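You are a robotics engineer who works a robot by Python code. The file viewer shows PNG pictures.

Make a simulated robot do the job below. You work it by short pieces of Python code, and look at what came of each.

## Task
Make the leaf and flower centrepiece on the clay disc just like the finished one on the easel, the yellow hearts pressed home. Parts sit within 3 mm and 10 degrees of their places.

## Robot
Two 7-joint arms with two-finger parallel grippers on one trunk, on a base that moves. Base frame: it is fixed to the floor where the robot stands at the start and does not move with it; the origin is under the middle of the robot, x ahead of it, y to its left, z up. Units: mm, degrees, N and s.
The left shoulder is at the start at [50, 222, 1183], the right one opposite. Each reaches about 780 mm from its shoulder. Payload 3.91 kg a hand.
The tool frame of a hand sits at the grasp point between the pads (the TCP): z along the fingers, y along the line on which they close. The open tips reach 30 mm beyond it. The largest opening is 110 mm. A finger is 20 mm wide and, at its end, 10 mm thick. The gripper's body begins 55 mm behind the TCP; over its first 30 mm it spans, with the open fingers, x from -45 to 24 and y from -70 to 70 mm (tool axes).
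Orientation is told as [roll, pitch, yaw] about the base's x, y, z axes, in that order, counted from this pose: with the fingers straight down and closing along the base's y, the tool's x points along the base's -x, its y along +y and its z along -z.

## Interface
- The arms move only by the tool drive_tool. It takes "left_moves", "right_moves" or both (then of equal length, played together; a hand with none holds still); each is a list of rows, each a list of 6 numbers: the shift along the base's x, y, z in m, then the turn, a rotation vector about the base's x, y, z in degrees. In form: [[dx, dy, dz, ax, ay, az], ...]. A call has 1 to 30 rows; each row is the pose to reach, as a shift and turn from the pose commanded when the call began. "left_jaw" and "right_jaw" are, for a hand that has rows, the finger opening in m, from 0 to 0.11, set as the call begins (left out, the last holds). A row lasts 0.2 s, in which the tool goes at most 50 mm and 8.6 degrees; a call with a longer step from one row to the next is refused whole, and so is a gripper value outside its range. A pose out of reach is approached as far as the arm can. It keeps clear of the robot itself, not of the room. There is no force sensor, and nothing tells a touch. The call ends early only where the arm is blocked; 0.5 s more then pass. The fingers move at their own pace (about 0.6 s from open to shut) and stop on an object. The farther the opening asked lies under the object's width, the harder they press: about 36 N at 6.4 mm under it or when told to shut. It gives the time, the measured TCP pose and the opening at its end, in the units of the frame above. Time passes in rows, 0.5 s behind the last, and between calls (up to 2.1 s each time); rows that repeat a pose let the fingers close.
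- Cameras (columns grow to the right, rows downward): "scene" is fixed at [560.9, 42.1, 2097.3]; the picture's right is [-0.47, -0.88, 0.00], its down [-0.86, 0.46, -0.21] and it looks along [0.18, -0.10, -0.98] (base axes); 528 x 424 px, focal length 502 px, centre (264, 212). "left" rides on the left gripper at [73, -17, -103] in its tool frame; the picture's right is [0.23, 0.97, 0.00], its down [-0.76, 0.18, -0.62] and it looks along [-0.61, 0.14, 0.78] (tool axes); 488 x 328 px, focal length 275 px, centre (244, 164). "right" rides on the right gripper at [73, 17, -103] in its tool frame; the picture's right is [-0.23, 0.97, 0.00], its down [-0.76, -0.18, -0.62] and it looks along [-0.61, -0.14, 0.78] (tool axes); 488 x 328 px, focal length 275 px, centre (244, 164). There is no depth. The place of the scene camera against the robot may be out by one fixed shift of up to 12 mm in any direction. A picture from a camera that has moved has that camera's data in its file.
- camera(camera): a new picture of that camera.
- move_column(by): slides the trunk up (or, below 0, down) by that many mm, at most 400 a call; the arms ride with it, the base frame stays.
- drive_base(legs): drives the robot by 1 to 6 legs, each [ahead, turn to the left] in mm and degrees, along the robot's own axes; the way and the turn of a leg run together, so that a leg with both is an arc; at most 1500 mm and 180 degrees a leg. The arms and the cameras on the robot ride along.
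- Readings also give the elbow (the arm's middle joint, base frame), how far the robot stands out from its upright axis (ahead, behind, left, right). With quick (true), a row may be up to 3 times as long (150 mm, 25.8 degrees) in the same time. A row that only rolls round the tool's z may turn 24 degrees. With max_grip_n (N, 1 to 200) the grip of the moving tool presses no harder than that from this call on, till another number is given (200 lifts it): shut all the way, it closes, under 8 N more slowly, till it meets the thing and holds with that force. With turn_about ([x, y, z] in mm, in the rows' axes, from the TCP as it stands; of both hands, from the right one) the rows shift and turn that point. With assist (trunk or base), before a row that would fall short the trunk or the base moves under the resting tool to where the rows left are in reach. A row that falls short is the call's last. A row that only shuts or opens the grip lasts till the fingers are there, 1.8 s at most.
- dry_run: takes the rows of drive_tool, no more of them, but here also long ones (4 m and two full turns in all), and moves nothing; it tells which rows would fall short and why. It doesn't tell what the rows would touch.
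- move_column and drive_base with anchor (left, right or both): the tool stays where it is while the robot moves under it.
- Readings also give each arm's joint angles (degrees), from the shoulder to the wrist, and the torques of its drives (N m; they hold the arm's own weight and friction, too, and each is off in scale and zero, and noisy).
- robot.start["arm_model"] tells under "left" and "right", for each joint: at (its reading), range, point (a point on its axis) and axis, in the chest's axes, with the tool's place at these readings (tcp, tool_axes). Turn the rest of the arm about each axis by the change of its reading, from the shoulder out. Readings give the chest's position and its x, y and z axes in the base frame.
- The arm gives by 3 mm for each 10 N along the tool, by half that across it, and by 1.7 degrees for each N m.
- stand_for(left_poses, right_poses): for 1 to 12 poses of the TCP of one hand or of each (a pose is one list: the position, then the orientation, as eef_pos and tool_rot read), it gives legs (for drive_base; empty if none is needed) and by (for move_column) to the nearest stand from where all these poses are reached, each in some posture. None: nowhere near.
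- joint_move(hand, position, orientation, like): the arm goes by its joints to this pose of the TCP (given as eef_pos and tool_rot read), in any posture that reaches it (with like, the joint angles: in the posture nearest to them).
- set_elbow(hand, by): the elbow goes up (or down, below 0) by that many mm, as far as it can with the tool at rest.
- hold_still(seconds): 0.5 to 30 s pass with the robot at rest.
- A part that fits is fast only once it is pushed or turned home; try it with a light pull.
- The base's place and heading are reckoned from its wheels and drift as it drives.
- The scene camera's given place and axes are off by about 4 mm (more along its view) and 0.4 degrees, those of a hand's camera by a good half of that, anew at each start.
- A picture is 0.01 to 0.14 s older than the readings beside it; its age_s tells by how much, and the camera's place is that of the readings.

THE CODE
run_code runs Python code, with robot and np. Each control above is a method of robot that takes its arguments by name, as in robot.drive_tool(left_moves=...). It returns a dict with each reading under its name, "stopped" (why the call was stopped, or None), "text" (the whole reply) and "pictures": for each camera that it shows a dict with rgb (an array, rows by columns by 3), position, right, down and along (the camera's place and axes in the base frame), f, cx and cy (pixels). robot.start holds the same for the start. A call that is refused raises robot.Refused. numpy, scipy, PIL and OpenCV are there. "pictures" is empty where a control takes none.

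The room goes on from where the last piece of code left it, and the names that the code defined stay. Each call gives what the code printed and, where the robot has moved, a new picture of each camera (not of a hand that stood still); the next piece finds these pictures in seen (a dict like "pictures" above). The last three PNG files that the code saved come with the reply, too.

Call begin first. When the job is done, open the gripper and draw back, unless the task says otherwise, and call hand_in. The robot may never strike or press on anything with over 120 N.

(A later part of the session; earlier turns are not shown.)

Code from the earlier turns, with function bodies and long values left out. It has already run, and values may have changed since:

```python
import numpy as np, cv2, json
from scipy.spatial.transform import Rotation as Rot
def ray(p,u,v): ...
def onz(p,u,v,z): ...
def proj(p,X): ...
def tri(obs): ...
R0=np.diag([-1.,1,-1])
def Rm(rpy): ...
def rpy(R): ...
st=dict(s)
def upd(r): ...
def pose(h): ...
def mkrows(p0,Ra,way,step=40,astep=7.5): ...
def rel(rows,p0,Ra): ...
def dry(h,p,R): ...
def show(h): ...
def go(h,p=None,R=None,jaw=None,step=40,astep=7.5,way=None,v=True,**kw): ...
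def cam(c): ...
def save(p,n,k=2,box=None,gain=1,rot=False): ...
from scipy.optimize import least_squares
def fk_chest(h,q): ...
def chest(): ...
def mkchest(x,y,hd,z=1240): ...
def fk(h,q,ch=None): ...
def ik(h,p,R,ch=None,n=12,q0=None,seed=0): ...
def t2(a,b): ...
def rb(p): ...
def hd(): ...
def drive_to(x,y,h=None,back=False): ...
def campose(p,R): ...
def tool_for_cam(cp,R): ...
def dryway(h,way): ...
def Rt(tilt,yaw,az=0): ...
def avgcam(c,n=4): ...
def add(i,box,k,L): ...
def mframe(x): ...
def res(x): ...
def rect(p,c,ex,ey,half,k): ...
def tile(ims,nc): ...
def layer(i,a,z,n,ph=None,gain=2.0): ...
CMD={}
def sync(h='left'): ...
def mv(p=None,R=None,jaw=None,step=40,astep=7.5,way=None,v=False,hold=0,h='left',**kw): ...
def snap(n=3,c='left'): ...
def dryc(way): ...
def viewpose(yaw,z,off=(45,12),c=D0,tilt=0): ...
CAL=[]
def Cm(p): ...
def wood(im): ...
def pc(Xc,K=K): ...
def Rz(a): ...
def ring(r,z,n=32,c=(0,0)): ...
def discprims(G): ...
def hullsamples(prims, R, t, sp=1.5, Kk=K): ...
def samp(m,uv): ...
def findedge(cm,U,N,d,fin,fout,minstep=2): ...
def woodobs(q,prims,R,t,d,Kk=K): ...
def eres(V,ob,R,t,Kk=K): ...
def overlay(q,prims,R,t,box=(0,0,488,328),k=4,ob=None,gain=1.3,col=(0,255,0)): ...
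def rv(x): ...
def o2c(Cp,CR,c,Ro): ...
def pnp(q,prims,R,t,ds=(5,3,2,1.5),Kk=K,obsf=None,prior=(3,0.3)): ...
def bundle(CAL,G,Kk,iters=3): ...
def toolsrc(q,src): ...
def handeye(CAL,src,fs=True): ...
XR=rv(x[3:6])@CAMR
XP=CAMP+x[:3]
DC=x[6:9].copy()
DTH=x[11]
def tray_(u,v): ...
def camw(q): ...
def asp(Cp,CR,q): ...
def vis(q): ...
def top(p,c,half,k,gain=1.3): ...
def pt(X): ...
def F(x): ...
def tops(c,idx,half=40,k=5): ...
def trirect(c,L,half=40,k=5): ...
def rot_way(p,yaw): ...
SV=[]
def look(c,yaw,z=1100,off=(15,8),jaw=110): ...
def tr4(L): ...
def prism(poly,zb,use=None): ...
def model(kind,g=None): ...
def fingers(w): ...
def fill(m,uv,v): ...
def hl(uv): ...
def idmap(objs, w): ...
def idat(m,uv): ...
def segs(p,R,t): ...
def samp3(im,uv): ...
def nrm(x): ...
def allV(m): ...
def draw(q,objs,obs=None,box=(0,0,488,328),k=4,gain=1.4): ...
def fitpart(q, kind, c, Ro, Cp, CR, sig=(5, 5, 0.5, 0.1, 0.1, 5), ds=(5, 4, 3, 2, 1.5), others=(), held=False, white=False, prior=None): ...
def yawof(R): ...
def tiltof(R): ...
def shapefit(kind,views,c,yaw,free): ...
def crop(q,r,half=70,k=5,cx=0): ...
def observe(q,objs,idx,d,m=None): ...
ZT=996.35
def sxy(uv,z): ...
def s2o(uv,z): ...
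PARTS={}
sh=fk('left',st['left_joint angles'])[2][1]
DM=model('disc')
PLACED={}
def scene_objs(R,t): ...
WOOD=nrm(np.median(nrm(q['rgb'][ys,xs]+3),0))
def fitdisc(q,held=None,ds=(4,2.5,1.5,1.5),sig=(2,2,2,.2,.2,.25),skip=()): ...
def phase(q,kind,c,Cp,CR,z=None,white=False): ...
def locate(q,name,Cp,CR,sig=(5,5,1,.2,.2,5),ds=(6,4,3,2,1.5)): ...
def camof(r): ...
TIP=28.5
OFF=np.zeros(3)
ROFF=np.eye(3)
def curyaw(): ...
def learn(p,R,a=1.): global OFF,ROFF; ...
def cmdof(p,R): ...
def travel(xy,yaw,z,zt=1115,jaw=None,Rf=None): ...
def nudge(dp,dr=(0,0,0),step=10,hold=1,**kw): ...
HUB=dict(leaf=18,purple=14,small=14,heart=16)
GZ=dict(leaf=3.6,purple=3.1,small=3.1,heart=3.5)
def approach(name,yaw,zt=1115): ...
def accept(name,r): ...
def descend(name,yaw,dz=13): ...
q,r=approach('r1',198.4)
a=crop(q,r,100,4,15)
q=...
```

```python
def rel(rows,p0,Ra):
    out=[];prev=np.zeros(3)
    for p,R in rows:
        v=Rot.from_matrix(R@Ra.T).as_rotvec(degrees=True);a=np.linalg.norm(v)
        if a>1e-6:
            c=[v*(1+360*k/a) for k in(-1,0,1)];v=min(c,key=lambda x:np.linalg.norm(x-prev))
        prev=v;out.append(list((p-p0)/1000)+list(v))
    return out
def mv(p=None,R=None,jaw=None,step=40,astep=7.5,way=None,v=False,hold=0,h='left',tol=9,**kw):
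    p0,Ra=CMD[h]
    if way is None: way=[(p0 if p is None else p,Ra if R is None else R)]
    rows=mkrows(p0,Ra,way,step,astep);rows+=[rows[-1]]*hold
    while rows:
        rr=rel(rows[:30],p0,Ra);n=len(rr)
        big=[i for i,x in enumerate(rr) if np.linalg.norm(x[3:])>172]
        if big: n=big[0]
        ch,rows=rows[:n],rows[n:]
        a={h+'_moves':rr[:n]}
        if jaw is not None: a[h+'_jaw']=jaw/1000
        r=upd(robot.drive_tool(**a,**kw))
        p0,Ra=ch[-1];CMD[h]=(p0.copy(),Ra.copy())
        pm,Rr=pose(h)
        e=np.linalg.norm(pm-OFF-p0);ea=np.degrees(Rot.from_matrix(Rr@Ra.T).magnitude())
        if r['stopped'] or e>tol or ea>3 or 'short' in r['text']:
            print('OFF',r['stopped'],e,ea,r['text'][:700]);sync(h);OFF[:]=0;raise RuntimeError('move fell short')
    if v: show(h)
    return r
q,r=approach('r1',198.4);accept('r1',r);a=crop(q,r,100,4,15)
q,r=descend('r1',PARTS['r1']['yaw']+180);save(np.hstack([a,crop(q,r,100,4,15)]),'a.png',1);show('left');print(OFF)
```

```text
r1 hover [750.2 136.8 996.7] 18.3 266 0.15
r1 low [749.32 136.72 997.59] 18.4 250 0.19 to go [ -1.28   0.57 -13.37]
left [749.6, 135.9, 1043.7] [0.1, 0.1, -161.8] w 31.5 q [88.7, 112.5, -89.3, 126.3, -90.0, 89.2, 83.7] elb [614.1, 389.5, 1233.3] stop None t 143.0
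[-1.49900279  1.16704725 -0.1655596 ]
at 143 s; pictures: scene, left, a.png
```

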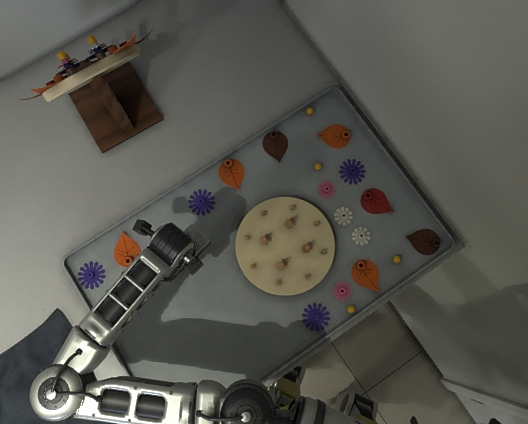

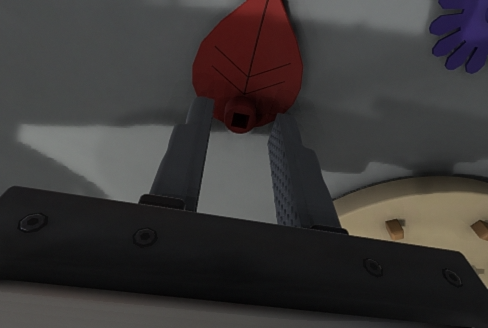

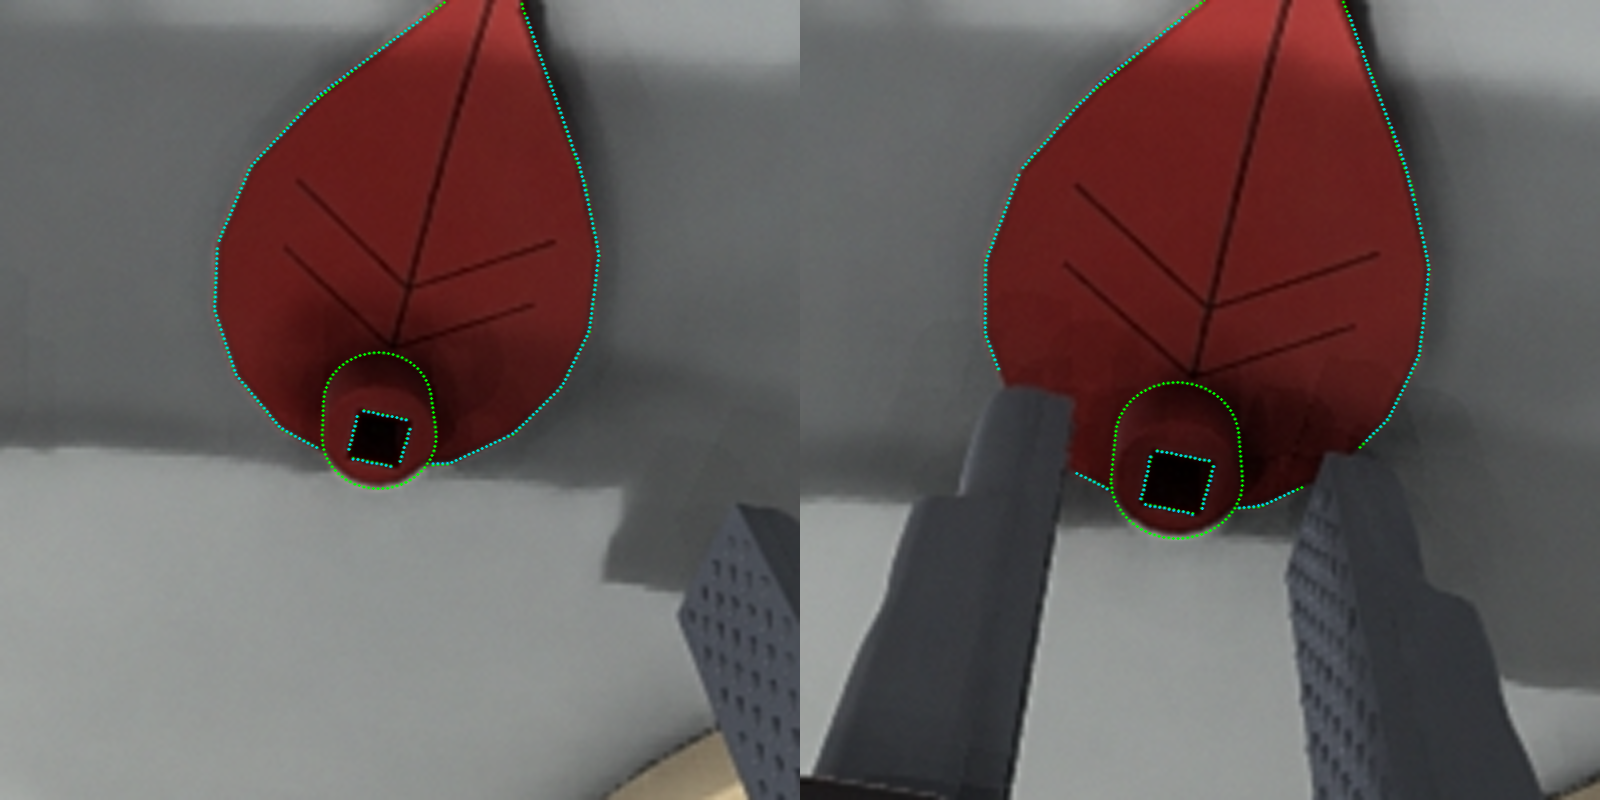

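```python
HELD={}
def fitheld(q,sig=(1.5,1.5,1.,1.,1.,3),ds=(3,2,1.5,1.5),others=()):
    r=fitpart(q,HELD['kind'],HELD['c'],HELD['Ro'],XP,XR,sig=sig,ds=ds,held=True,white=HELD['name'][0]=='w',others=others)
    return r
def hstr(r): 
    Ro=R0@r['Ro'];return f"c {r['c'].round(2)} tilt {tiltof(Ro).round(2)} yaw {yawof(Ro):.2f} n {r['n']} e {r['e']:.2f}"
def grasp(name,r,force=20,lift=35):
    k=PARTS[name]['kind']
    nudge(r['d'],r['dr'],step=7,hold=1)
    HELD.clear();HELD.update(name=name,kind=k,c=r['tool'][0],Ro=r['tool'][1])
    q=snap(2);a=fitheld(q,sig=(1.5,1.5,1 if k!='heart' else .4,.2,.2,2));print(' open  ',hstr(a));HELD.update(c=a['c'],Ro=a['Ro'])
    mv(jaw=0,hold=6,max_grip_n=force)
    nudge([0,0,lift],step=12,hold=1)
    q=snap(3);a=fitheld(q);print(' lifted',hstr(a),'w',q['w']);HELD.update(c=a['c'],Ro=a['Ro'])
    return q,a
q,a=grasp('r1',r);save(crop(q,a,100,6,15),'a.png',1)
```

```text
open   c [ 0.27 -0.7  31.52] tilt [0.02 0.11] yaw 179.85 n 254 e 0.20
 lifted c [ 0.46 -0.02 31.69] tilt [ 2.31 -0.29] yaw -179.59 n 265 e 0.37 w 16.7
at 147 s; pictures: scene, left, a.png
```

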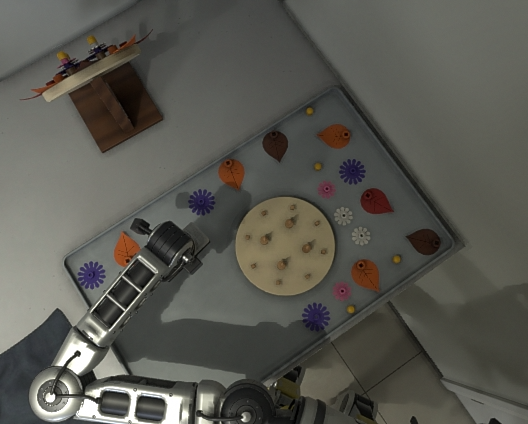

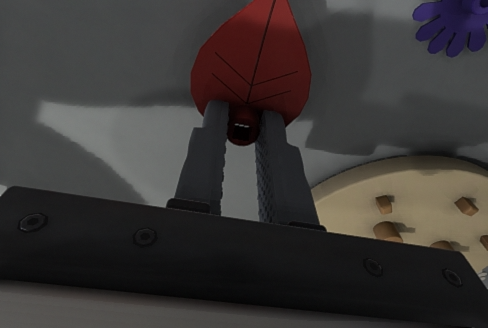

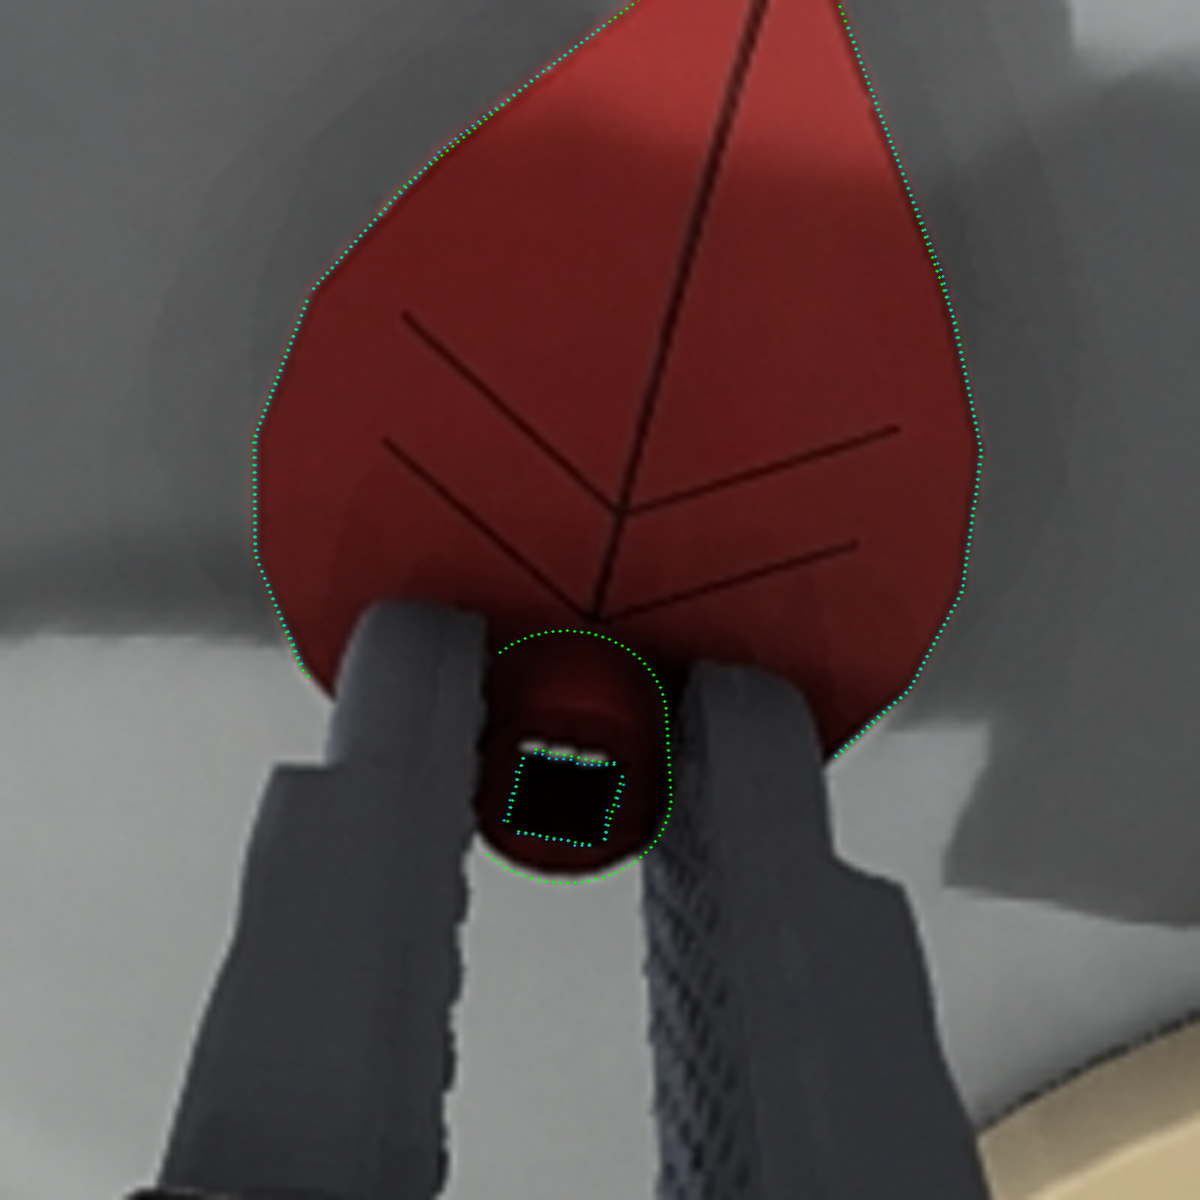

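```python
def fitpart(q,kind,c,Ro,Cp,CR,sig=(5,5,.5,.1,.1,5),ds=(5,4,3,2,1.5),others=(),held=False,white=False,nohole=False):
    m=model(kind);V=allV(m);x=np.zeros(6);c=np.array(c,float);sig=np.array(sig)
    def ap(x): return o2c(Cp,CR,c+x[:3],rv(x[3:])@Ro)
    for d in ds:
        R,t=ap(x);o=dict(m=m,R=R,t=t,z0=0,held=held,white=white,nohole=nohole)
        if not held and len(others): o['z0']=c[2]-DC[2]
        objs=[o]+list(others)
        ob=observe(q,objs,[0],d)[0]
        if ob is None or len(ob[0])<8: return None
        f=least_squares(lambda x:np.r_[eres(V,ob,*ap(x)),0.6*x/sig],x,loss='soft_l1',f_scale=0.3*d/1.5);x=f.x
    o['R'],o['t']=ap(x)
    return dict(c=c+x[:3],Ro=rv(x[3:])@Ro,o=o,ob=ob,n=len(ob[0]),e=f.fun[:-6].std(),objs=objs,sd=.4*np.sqrt(np.diag(np.linalg.inv(f.jac.T@f.jac))))
def fitheld(q,sig=(1.5,1.5,1.,1.,1.,3),ds=(3,2,1.5,1.5),others=(),nohole=None):
    return fitpart(q,HELD['kind'],HELD['c'],HELD['Ro'],XP,XR,sig=sig,ds=ds,held=True,white=HELD['name'][0]=='w',others=others,nohole=(q['w']<20 and HELD['kind']=='leaf') if nohole is None else nohole)
HELD.update(c=np.array([.27,0,31.5]),Ro=R0@Rz(179.85))
a=fitheld(q);print(hstr(a),a['sd'].round(2));HELD.update(c=a['c'],Ro=a['Ro'])
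def slot(kind,ang,level=0):
    r=83 if kind=='leaf' else 46
    return np.array([r*np.cos(np.radians(ang)),r*np.sin(np.radians(ang)),dict(leaf=0,purple=16,small=26,heart=36)[kind]])
ENTRY=dict(leaf=11,purple=27.5,small=17.5,heart=7.5)
def target(c_d,yaw_d,up):
    # tool pose that puts the held part 'up' mm above its seat
    Rp=Rz(DTH+yaw_d);cp=DC+Rz(DTH)@c_d+[0,0,up];R=Rp@HELD['Ro'].T
    return cp-R@HELD['c'],R
def measure(c_d,yaw_d,n=3,refit=True,**kw):
    q=snap(n);R,t=o2c(XP,XR,HELD['c'],HELD['Ro']);ho=dict(m=model(HELD['kind']),R=R,t=t,held=True)
    d=fitdisc(q,ho);a=fitheld(q,others=d['objs'][:-1],**kw) if refit else None
    c,Ro=(a['c'],a['Ro']) if a else (HELD['c'],HELD['Ro'])
    pw=d['p']+d['R']@c;e=pw-(DC+Rz(DTH)@c_d);er=Rot.from_matrix(d['R']@Ro@Rz(DTH+yaw_d).T).as_rotvec(degrees=True)
    print(' err',e.round(2),er.round(2),'| disc n',d['nw'],d['n'],'e %.2f'%d['e'],'x',d['x'].round(1),'|',hstr(a) if a else '')
    return dict(q=q,d=d,a=a,e=e,er=er)
def mshow(m,name='a.png',box=(60,0,428,230),k=4):
    objs=m['d']['objs'][:-1]+[m['a']['o'] if m['a'] else m['d']['objs'][-1]];obs=dict(m['d']['obs'])
    if m['a']: obs[-1]=m['a']['ob']
    save(draw(m['q'],objs,obs,box,k,1.6),name,1)
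TC,TY=slot('leaf',270),270
p,R=target(TC,TY,ENTRY['leaf']+14);print(p,rpy(R))
travel(p,rpy(R)[2],p[2],Rf=R)
m=measure(TC,TY);mshow(m)
```

```text
c [ 0.46  0.08 31.87] tilt [ 1.8 -0.1] yaw -179.48 n 221 e 0.18 [0.04 0.05 0.11 0.22 0.35 0.12]
[ 695.80060643 -144.71589239 1074.12416958] [-0.09664032 -1.79663538 96.75539345]
 err [-0.57  0.48 26.78] [-0.18  0.17  0.08] | disc n 69 69 e 0.18 x [ 0.1  0.9  0.4 -0.1 -0.  -0. ] | c [ 0.44  0.13 31.92] tilt [ 1.73 -0.19] yaw -179.45 n 221 e 0.21
at 151 s; pictures: scene, left, a.png
```

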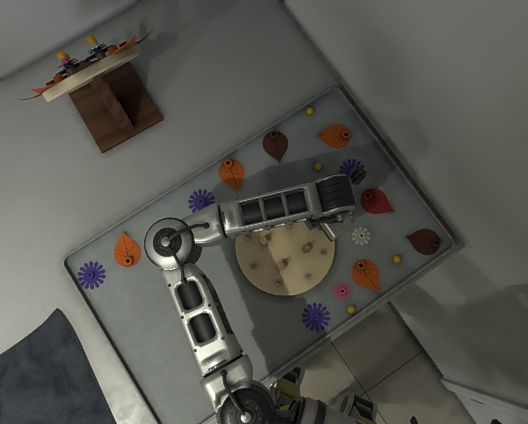

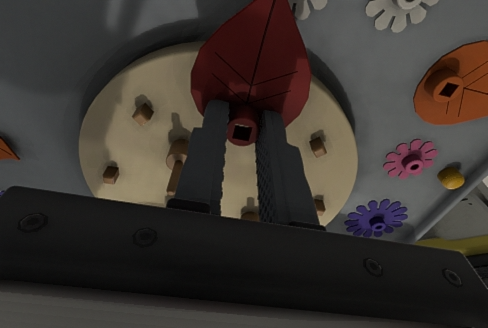

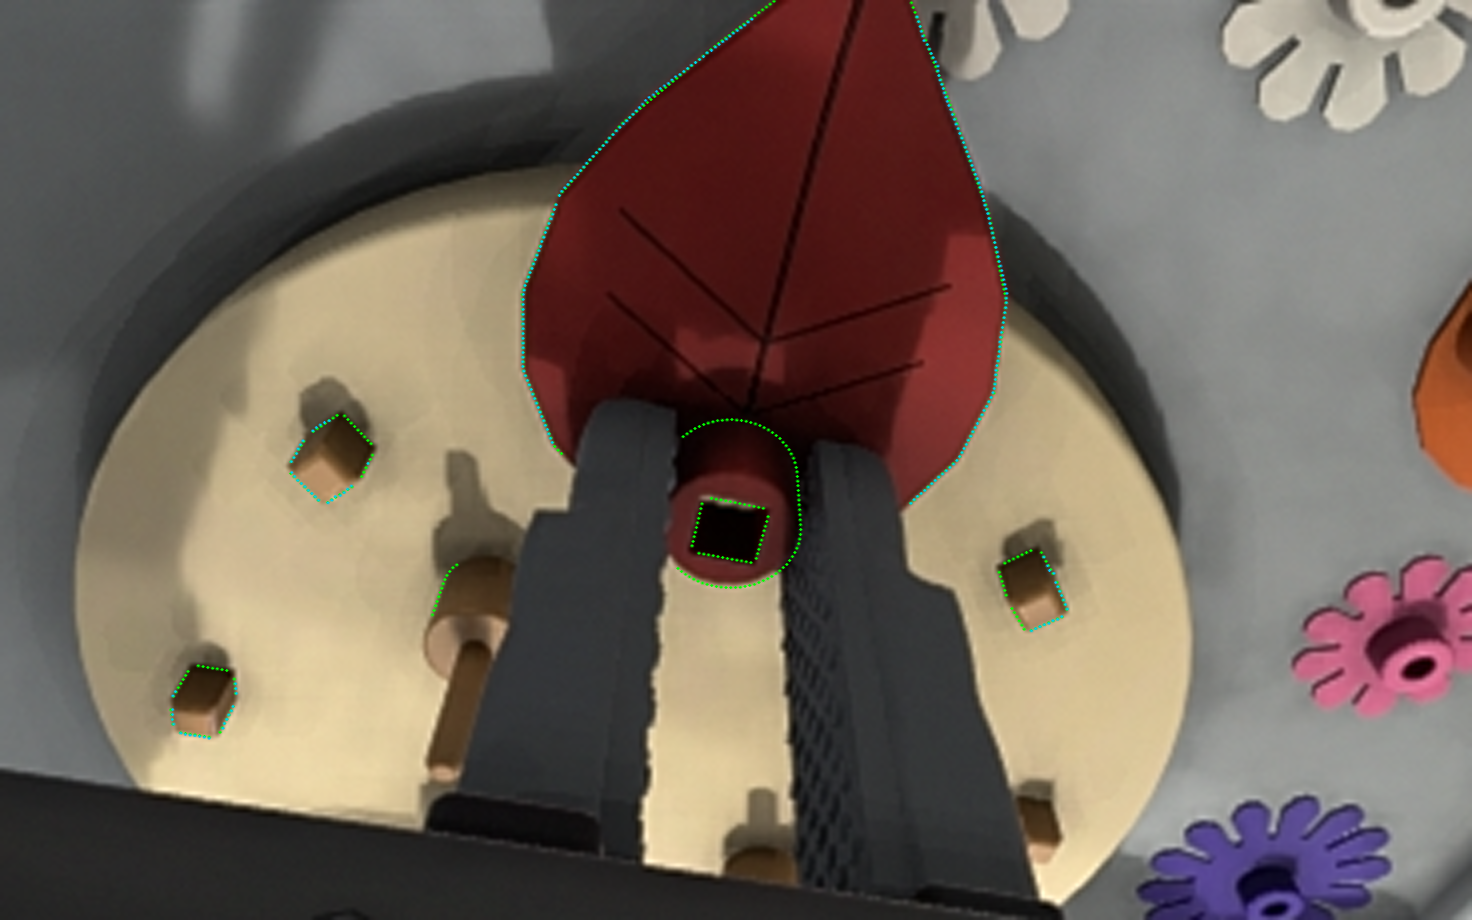

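```python
RG=dict(r0=103.,r1=105.,z1=-2.,z2=-20.)
def rimmodel(g): return [dict(k='hull',V=np.r_[ring(g['r0'],0,96),ring(g['r1'],g['z1'],96),ring(g['r1'],g['z2'],96)],z=-1)]
FD=[fitdisc(q) for q in CAL]
for d_ in (5,3,1.5):
    OB=[]
    for q,r in zip(CAL,FD):
        o=r['objs'][0];OB.append(observe(q,[o,dict(m=rimmodel(RG),R=o['R'],t=o['t'])],[1],d_)[1])
    ks=list(RG)
    f=least_squares(lambda x:np.concatenate([eres(allV(rimmodel(dict(zip(ks,x)))),ob,r['objs'][0]['R'],r['objs'][0]['t']) for ob,r in zip(OB,FD)]+[(x-[103,105,-2,-20])*.5]),[RG[k] for k in ks],loss='soft_l1',f_scale=.3)
    RG=dict(zip(ks,f.x));print(f.x.round(2),f.fun.std(),len(f.fun))
for ob,r in zip(OB,FD):
    e=eres(allV(rimmodel(RG)),ob,r['objs'][0]['R'],r['objs'][0]['t']);lv=ob[0]//96
    print([(int((lv==i).sum()),round(float(e[lv==i].mean()),2),round(float(e[lv==i].std()),2)) for i in range(3) if (lv==i).any()])
q=CAL[4];o=FD[4]['objs'][0];save(draw(q,[o,dict(m=rimmodel(RG),R=o['R'],t=o['t'])],{1:OB[4]},(110,0,370,200),6),'a.png',1)
```

```text
[106.66 107.61  -1.03 -10.77] 0.21857580795666406 4180
[106.73 107.79  -1.21 -10.48] 0.20256830643508 4232
[106.75 107.81  -1.25 -10.88] 0.1688153970573694 4228
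[(95, 0.04, 0.05), (243, -0.01, 0.14)]
[(87, 0.0, 0.06), (226, -0.05, 0.09)]
[(117, -0.1, 0.09), (248, -0.05, 0.12)]
[(141, -0.02, 0.17), (229, 0.08, 0.11)]
[(69, -0.12, 0.08), (302, -0.12, 0.11), (19, -0.29, 0.12)]
[(354, 0.11, 0.13)]
[(128, 0.13, 0.09), (238, 0.12, 0.11)]
[(94, -0.07, 0.11), (228, 0.12, 0.15)]
[(111, -0.05, 0.08), (268, -0.06, 0.1)]
[(145, 0.07, 0.06), (229, -0.18, 0.14)]
[(301, -0.04, 0.14)]
[(120, -0.03, 0.08), (196, -0.01, 0.13), (36, 0.09, 0.14)]
at 151 s; pictures: a.png
```

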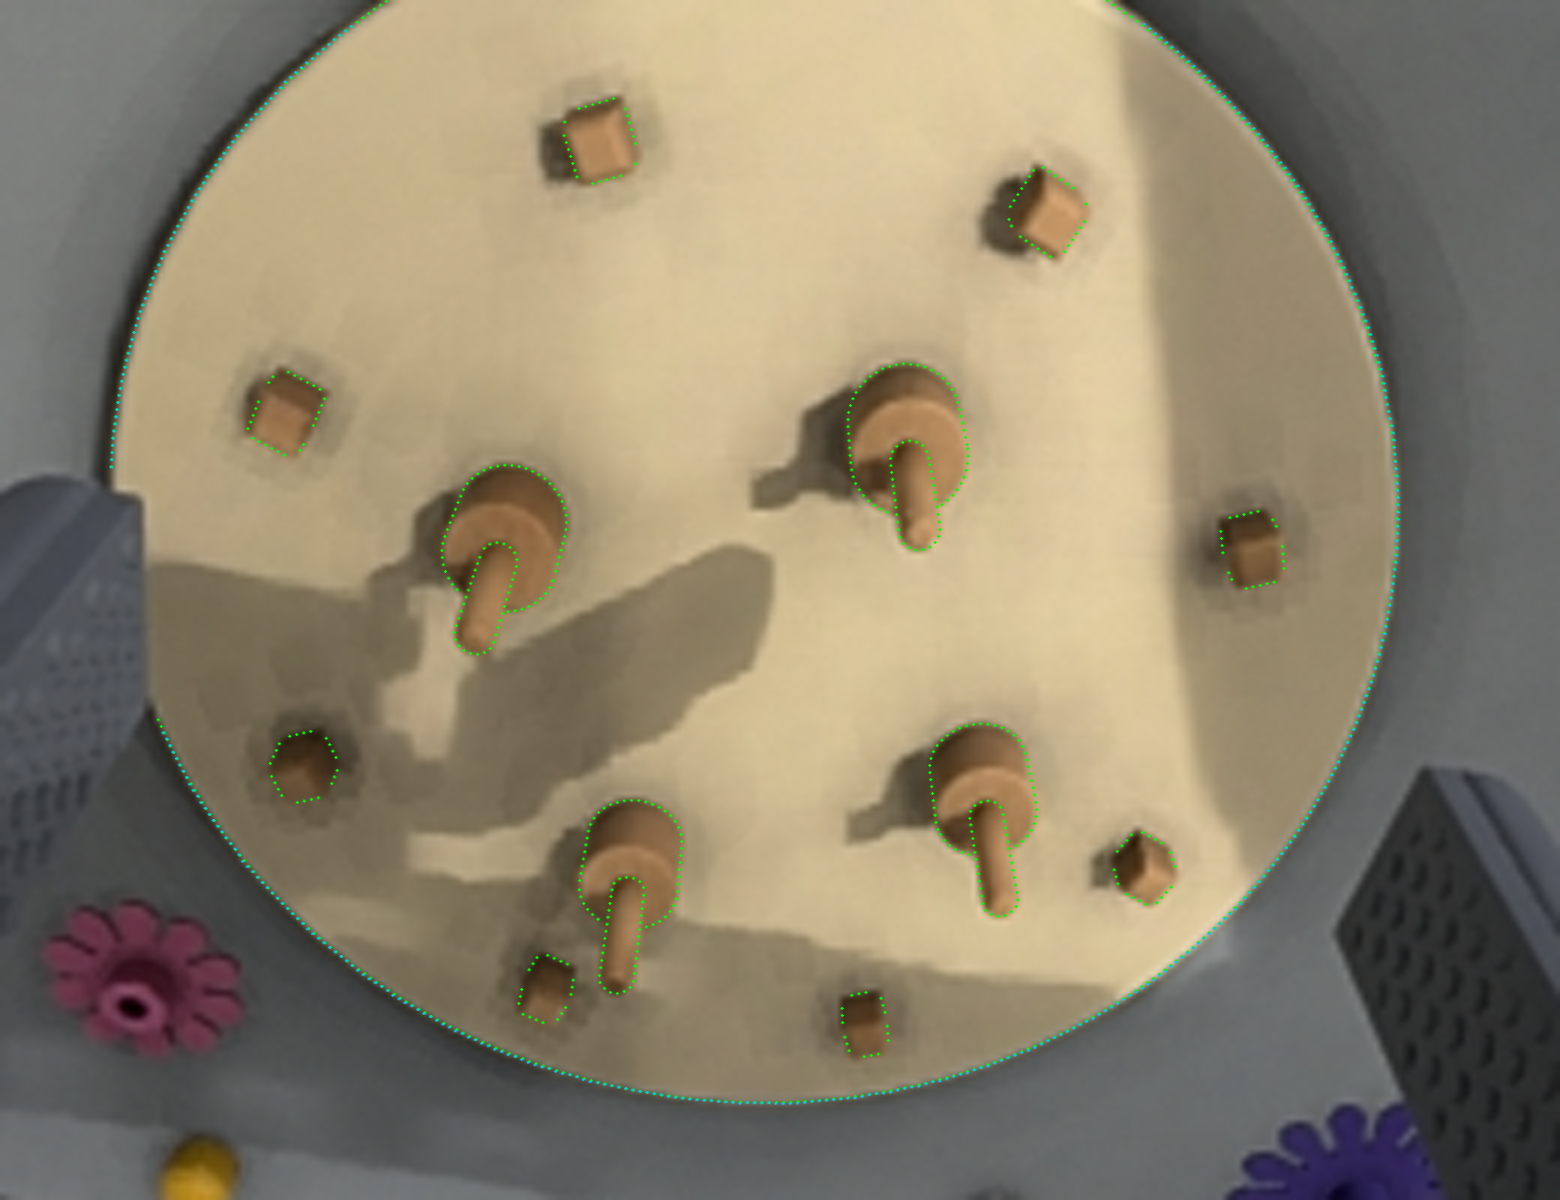

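```python
RG['z2']=-20.;RM=rimmodel(RG)
def scene_objs(R,t):
    o=[dict(m=DM,R=R,t=t,z0=0,col=WOOD),dict(m=RM,R=R,t=t,z0=0,name='rim')]
    for k,v in PLACED.items(): o.append(dict(m=model(v['kind']),R=R@v['Ro'],t=R@v['c']+t,z0=v['c'][2],white=k[0]=='w',name=k,nohole=v['kind']!='leaf' or True))
    return o
def fitdisc(q,held=None,ds=(4,2.5,1.5,1.5),sig=(2,2,2,.15,.15,.25),skip=()):
    tp,tR=toolsrc(q,'avg');x=np.zeros(6);sig=np.array(sig)
    def tl(x): return tp+x[:3],rv(x[3:])@tR
    def ap(x): p,R=tl(x);return o2c(p+R@XP,R@XR,DC,Rz(DTH))
    for d in ds:
        objs=scene_objs(*ap(x));n=len(objs)
        if held is not None: objs.append(held)
        obs=observe(q,objs,[i for i in range(n) if objs[i].get('name') not in skip and not objs[i].get('white')],d);Xs=[];Es=[];Ns=[];Ws=[]
        for i,ob in list(obs.items()):
            if ob is None: continue
            if i==1: ok=(ob[0]<192)&(ob[1]<192);ob=obs[1]=[a[ok] for a in ob]
            V=allV(objs[i]['m']);X=V[ob[0]]*(1-ob[2][:,None])+V[ob[1]]*ob[2][:,None]
            if i>1: v=PLACED[objs[i]['name']];X=X@v['Ro'].T+v['c']
            Xs.append(X);Es.append(ob[3]);Ns.append(ob[4]);Ws.append(np.full(len(X),[1.,.8,.6][min(i,2)]))
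        X,E,N,Wt=[np.concatenate(a) for a in (Xs,Es,Ns,Ws)]
        def F(x): R,t=ap(x);return np.r_[Wt*((pc(X@R.T+t)-E)*N).sum(1),.6*x/sig]
        f=least_squares(F,x,loss='soft_l1',f_scale=.3*d/1.5);x=f.x
    p,R=tl(x);objs=scene_objs(*ap(x))+([held] if held is not None else [])
    return dict(p=p,R=R,x=x,objs=objs,obs=obs,n=len(X),nw=int((Wt==1).sum()),e=f.fun[:-6].std(),sd=.4*np.sqrt(np.diag(np.linalg.inv(f.jac.T@f.jac))))
def correct(m,up,gain=1.,rot=True,step=10):
    # rotate about the part's seat point, then shift
    er=-m['er']*(1 if rot else 0);dp=np.r_[-m['e'][:2]*gain,up-m['e'][2]]
    arm=m['d']['R']@HELD['c'];dp=dp+arm-rv(er)@arm
    nudge(dp,er,step=step,hold=1)
m=measure(TC,TY);correct(m,13)
for i in range(3):
    m=measure(TC,TY)
    if np.linalg.norm(m['e'][:2])<.2 and abs(m['e'][2]-13)<.7: break
    correct(m,13)
mshow(m)
```

```text
err [-0.63  0.43 26.8 ] [-0.07  0.19  0.08] | disc n 74 241 e 0.15 x [ 0.   0.8  0.4  0.  -0.  -0. ] | c [ 0.43  0.13 31.94] tilt [ 1.74 -0.23] yaw -179.45 n 219 e 0.20
 err [ 0.66 -0.22 12.63] [ 0.1  -0.04  0.02] | disc n 52 203 e 0.13 x [-0.2  1.  -0.4  0.3  0.   0. ] | c [ 0.57  0.06 31.84] tilt [ 2.2  -0.33] yaw -179.54 n 221 e 0.23
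 err [ 0.12 -0.11 12.49] [ 0.14 -0.04  0.  ] | disc n 51 201 e 0.13 x [ 0.2 -0.6  0.   0.2 -0.   0. ] | c [ 0.57  0.04 31.83] tilt [ 2.12 -0.33] yaw -179.58 n 220 e 0.24
at 153 s; pictures: scene, left, a.png
```

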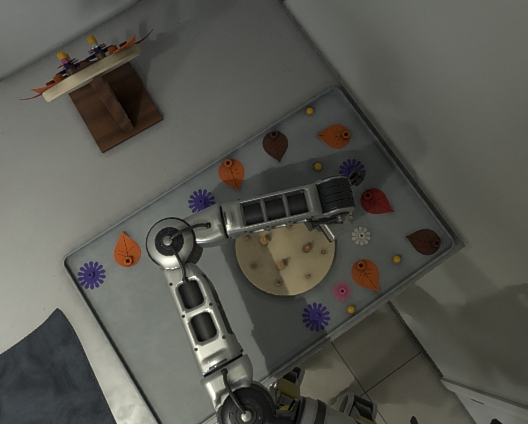

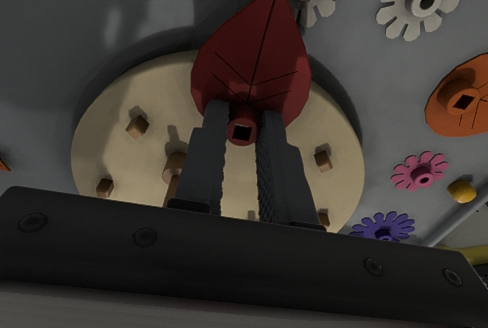

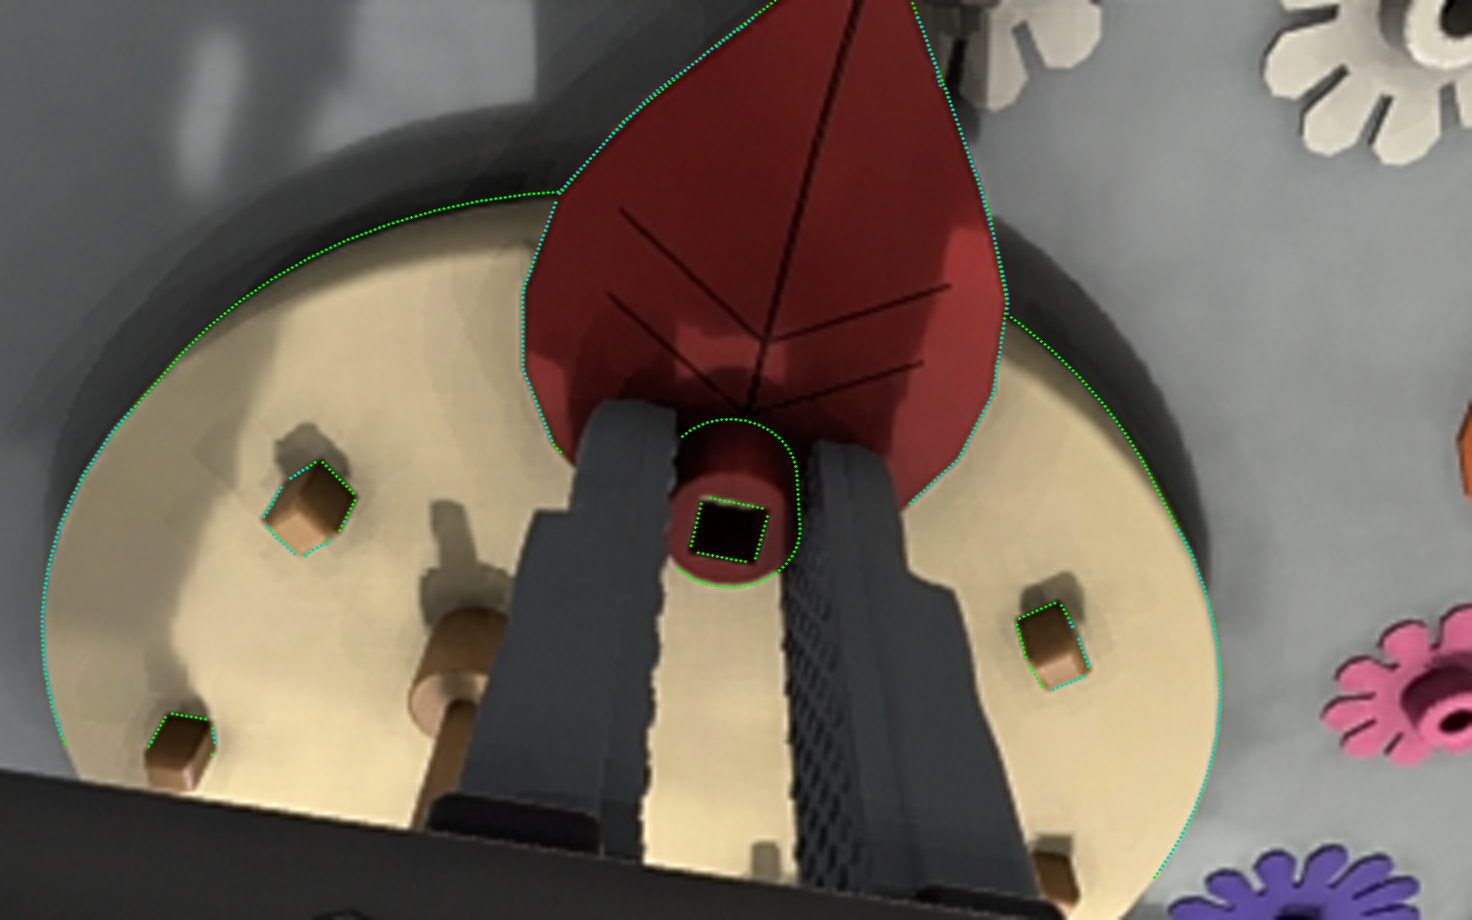

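```python
nudge([0,0,-4.5],step=1.5);m=measure(TC,TY)
if m['e'][2]<9.3:
    correct(m,3.5,gain=.5,rot=False,step=2);m=measure(TC,TY)
    if m['e'][2]<4.8:
        correct(m,0,gain=0,rot=False,step=2);m=measure(TC,TY)
mshow(m)
```

```text
err [ 0.15 -0.17  8.15] [ 0.12 -0.01  0.01] | disc n 52 196 e 0.14 x [0.1 0.3 0.9 0.2 0.  0. ] | c [ 0.59  0.06 31.78] tilt [ 2.16 -0.28] yaw -179.53 n 221 e 0.25
 err [0.2  0.02 3.34] [ 0.12 -0.01  0.04] | disc n 50 186 e 0.14 x [-0.2  0.3  0.   0.3  0.  -0. ] | c [ 0.62  0.06 31.78] tilt [ 2.25 -0.32] yaw -179.53 n 220 e 0.28
 err [ 0.17  0.   -0.03] [-0.02  0.08 -0.11] | disc n 51 182 e 0.17 x [-0.4  0.   0.5  0.3  0.   0. ] | c [ 0.65  0.   31.79] tilt [ 2.27 -0.4 ] yaw -179.64 n 220 e 0.30
at 155 s; pictures: scene, left, a.png
```

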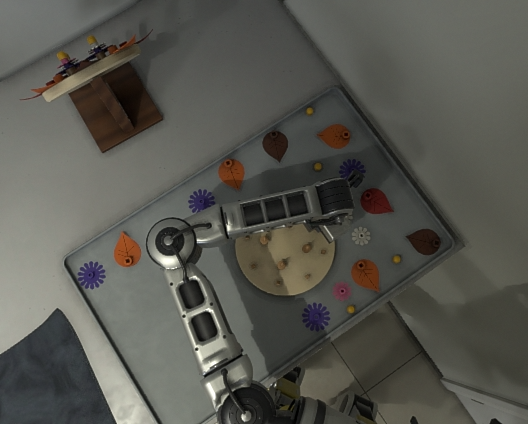

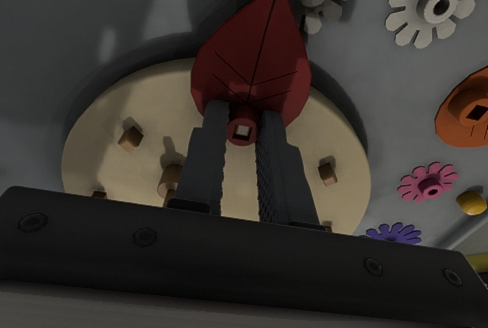

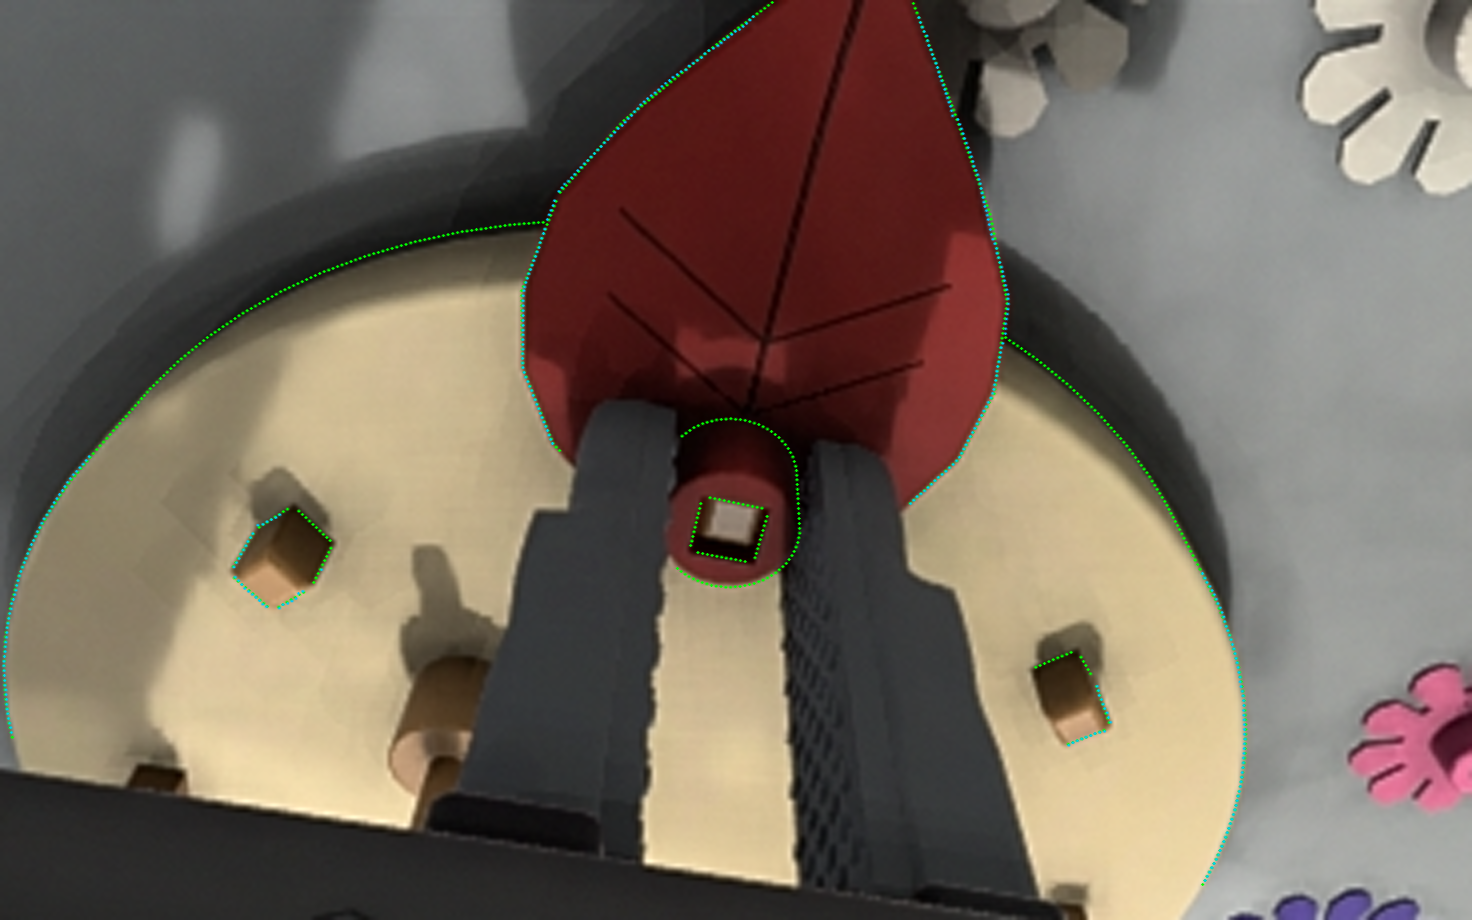

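```python
def release(c_d,yaw_d,up=45):
    name=HELD['name'];k=HELD['kind']
    mv(jaw=HUB[k]+12,hold=3)
    nudge([0,0,up],step=15,hold=0,jaw=HUB[k]+12)
    PLACED[name]=dict(kind=k,c=np.array(c_d,float),Ro=Rz(yaw_d),tc=np.array(c_d,float),ty=yaw_d);HELD.clear()
def inspect(name,q=None,store=True,v=True):
    q=q or snap(3);d=fitdisc(q,skip=(name,));P=PLACED[name];Cp,CR=camof(d)
    oth=[o for o in d['objs'] if o.get('name')!=name]
    r=fitpart(q,P['kind'],DC+Rz(DTH)@P['c'],Rz(DTH)@P['Ro'],Cp,CR,sig=(1,1,2,.7,.7,3),ds=(3,2,1.5),others=oth,white=name[0]=='w',nohole=True)
    if r is None: print(name,'not seen');return q,d,r
    c=Rz(-DTH)@(r['c']-DC);Ro=Rz(-DTH)@r['Ro']
    if v: print(name,'seat err',(c-P['tc']).round(2),'tilt',tiltof(Ro).round(2),'yaw err %.2f'%yawof(Ro@Rz(-P['ty'])),'n',r['n'],'e %.2f'%r['e'],'disc',d['n'],d['x'].round(1))
    if store: P['c'],P['Ro']=c,Ro
    return q,d,r
nudge([0,0,-1],step=1);release(TC,TY)
mv(jaw=100,hold=2)
q,d,r=inspect('r1');save(draw(q,d['objs'],d['obs'],(60,0,428,230),4),'a.png',1)
```

```text
r1 seat err [ 0.37 -0.26 -0.13] tilt [-0.09 -0.63] yaw err -0.44 n 189 e 0.26 disc 307 [-0.3  0.3 -0.4  0.   0.   0. ]
at 159 s; pictures: scene, left, a.png
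```

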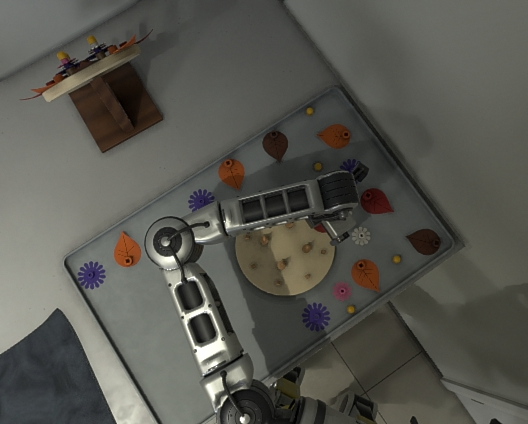

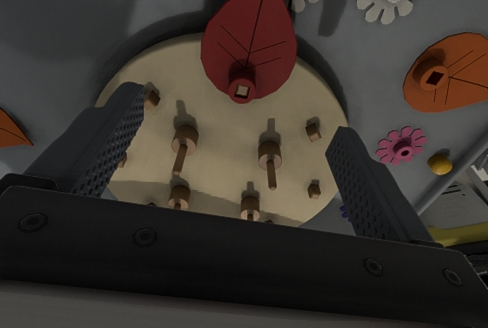

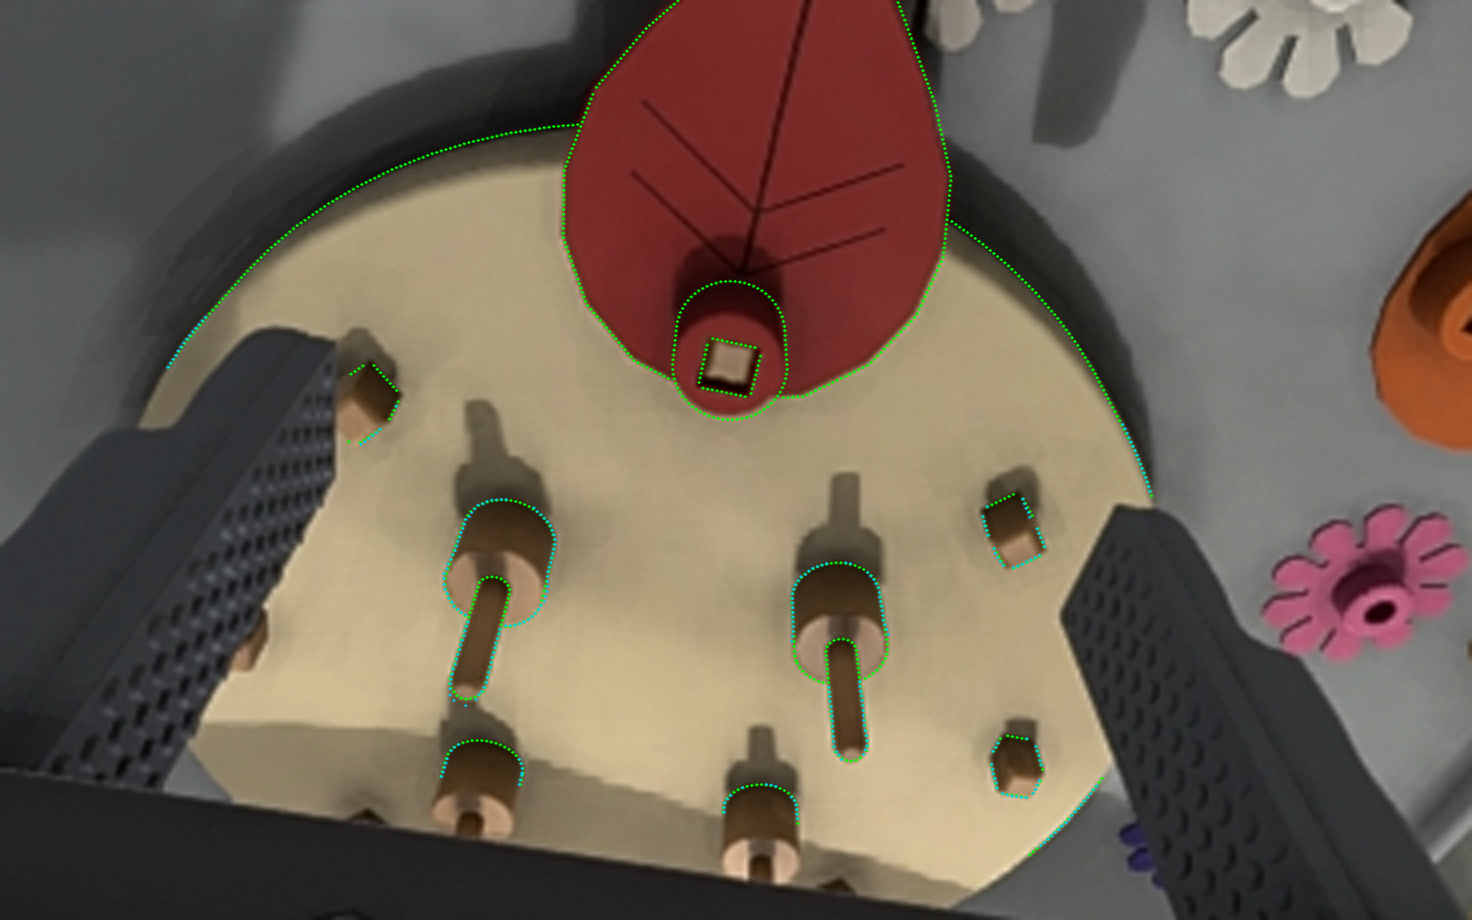

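```python
def pick(name,phi=None,yaw=None,force=20,lo=-50):
    v=PARTS[name];k=v['kind']
    def gy(): 
        if yaw is not None: return yaw
        return (v['yaw']+180+phi-lo)%360+lo
    q,r=approach(name,gy())
    if r is None or r['e']>.45 or r['n']<(40 if k=='heart' else 90) or np.linalg.norm(r['c'][:2]-v['c'])>7:
        save(q,'a.png',3);raise RuntimeError('poor fit')
    accept(name,r);q,r=descend(name,gy())
    if r['e']>.45 or np.linalg.norm(r['d'][:2])>3.5:
        save(crop(q,r,100,6),'a.png',1);raise RuntimeError('poor low fit')
    q,a=grasp(name,r,force)
    if abs(q['w']-HUB[k]+1.3)>2.2 or a['e']>.45: save(crop(q,a,100,6),'a.png',1);raise RuntimeError('grip doubtful')
    return q,a
def place(ang,yaw_d=None,lo=-60,press=1.,ydeg=None):
    k=HELD['kind'];name=HELD['name'];tc=slot(k,ang);ty=ang if yaw_d is None else yaw_d;E=ENTRY[k]
    globals().update(TC=tc,TY=ty)
    p,R=target(tc,ty,E+10);y=(rpy(R)[2]-lo)%360+lo
    travel(p,y,p[2],Rf=R)
    m=measure(tc,ty);learn(m['d']['p'],m['d']['R'])
    if m['d']['e']>.4 or np.linalg.norm(m['e'][:2])>4: mshow(m);raise RuntimeError('disc fit doubtful')
    correct(m,E+2.5)
    for i in range(4):
        m=measure(tc,ty)
        if np.linalg.norm(m['e'][:2])<.25 and abs(m['e'][2]-E-2.5)<1 and np.abs(m['er']).max()<.8: break
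        correct(m,E+2.5,gain=.85,rot=np.abs(m['er']).max()>.5)
    goals={'leaf':[E-3.5,0],'purple':[E-4,E-14,0],'small':[E-4,0]}[k];c0=HELD['c'].copy()
    for i,g in enumerate(goals):
        correct(m,g,gain=.5 if i else 0,rot=False,step=2 if i==0 else 3);m=measure(tc,ty)
        if m['e'][2]>g+1.4 or abs(m['a']['c'][2]-c0[2])>1.2 or np.abs(m['er'][:2]).max()>3: mshow(m);globals().update(LM=m);raise RuntimeError('stalled')
    mshow(m,'b.png',k=3)
    nudge([0,0,-press-max(0,m['e'][2])],step=1);release(tc,ty);mv(jaw=100,hold=2)
    q,d,r=inspect(name);save(q,'c.png',2,gain=1.4)
pick('oD',0);place(225)
```

```text
oD hover [ 572.1 -189.6  997.4] -172.9 264 0.15
oD low [ 572.3  -189.16  997.37] -172.9 292 0.15 to go [ -0.39   0.43 -12.11]
 open   c [ 0.16  0.98 32.52] tilt [-0.06  0.02] yaw -179.88 n 252 e 0.16
 lifted c [ 0.63 -0.16 31.88] tilt [4.39 0.15] yaw 177.23 n 226 e 0.19 w 16.8
 err [ 0.16  0.05 21.62] [ 0.08 -0.3   0.13] | disc n 109 561 e 0.22 x [-0.8  0.5  0.4  0.2 -0.2  0. ] | c [ 0.66 -0.05 31.95] tilt [4.67 0.33] yaw 177.41 n 224 e 0.21
 err [ 0.38 -0.49 13.43] [-0.23  0.55  0.18] | disc n 95 551 e 0.23 x [ 0.4  0.4 -0.7  0.2 -0.1  0. ] | c [ 0.71 -0.09 31.86] tilt [4.94 0.29] yaw 177.40 n 224 e 0.22
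 err [ 0.5  -0.32 13.34] [ 0.16 -0.19  0.18] | disc n 99 555 e 0.23 x [-0.1  0.9 -0.2  0.2 -0.   0.1] | c [ 0.69 -0.09 31.84] tilt [4.82 0.3 ] yaw 177.39 n 225 e 0.22
 err [ 0.32 -0.45 13.35] [ 0.16 -0.39  0.12] | disc n 100 556 e 0.24 x [-0.4  0.7 -0.3  0.3 -0.3  0.1] | c [ 0.71 -0.09 31.86] tilt [4.92 0.26] yaw 177.38 n 224 e 0.23
 err [-0.57 -0.08 13.43] [ 0.19 -0.42  0.14] | disc n 96 544 e 0.24 x [ 0.5 -0.1  0.1  0.2 -0.3  0.1] | c [ 0.71 -0.09 31.85] tilt [4.85 0.27] yaw 177.37 n 225 e 0.22
 err [-0.28  0.03  7.83] [-0.03 -0.51  0.17] | disc n 89 540 e 0.24 x [-0.2  0.1 -0.1  0.3 -0.3 -0. ] | c [ 0.72 -0.14 31.76] tilt [5.01 0.27] yaw 177.37 n 223 e 0.24
 err [-0.47 -0.24  0.55] [ 0.1  -0.68  0.12] | disc n 56 493 e 0.24 x [-0.1 -0.3  0.2  0.3 -0.2  0.1] | c [ 0.7  -0.1  31.75] tilt [4.81 0.39] yaw 177.39 n 224 e 0.24
oD seat err [-0.6  -0.24  1.39] tilt [-2.3  -3.62] yaw err 0.32 n 184 e 0.19 disc 549 [ 0.6 -0.  -0.3  0.1 -0.2  0. ]
at 181 s; pictures: scene, left, b.png, c.png
```

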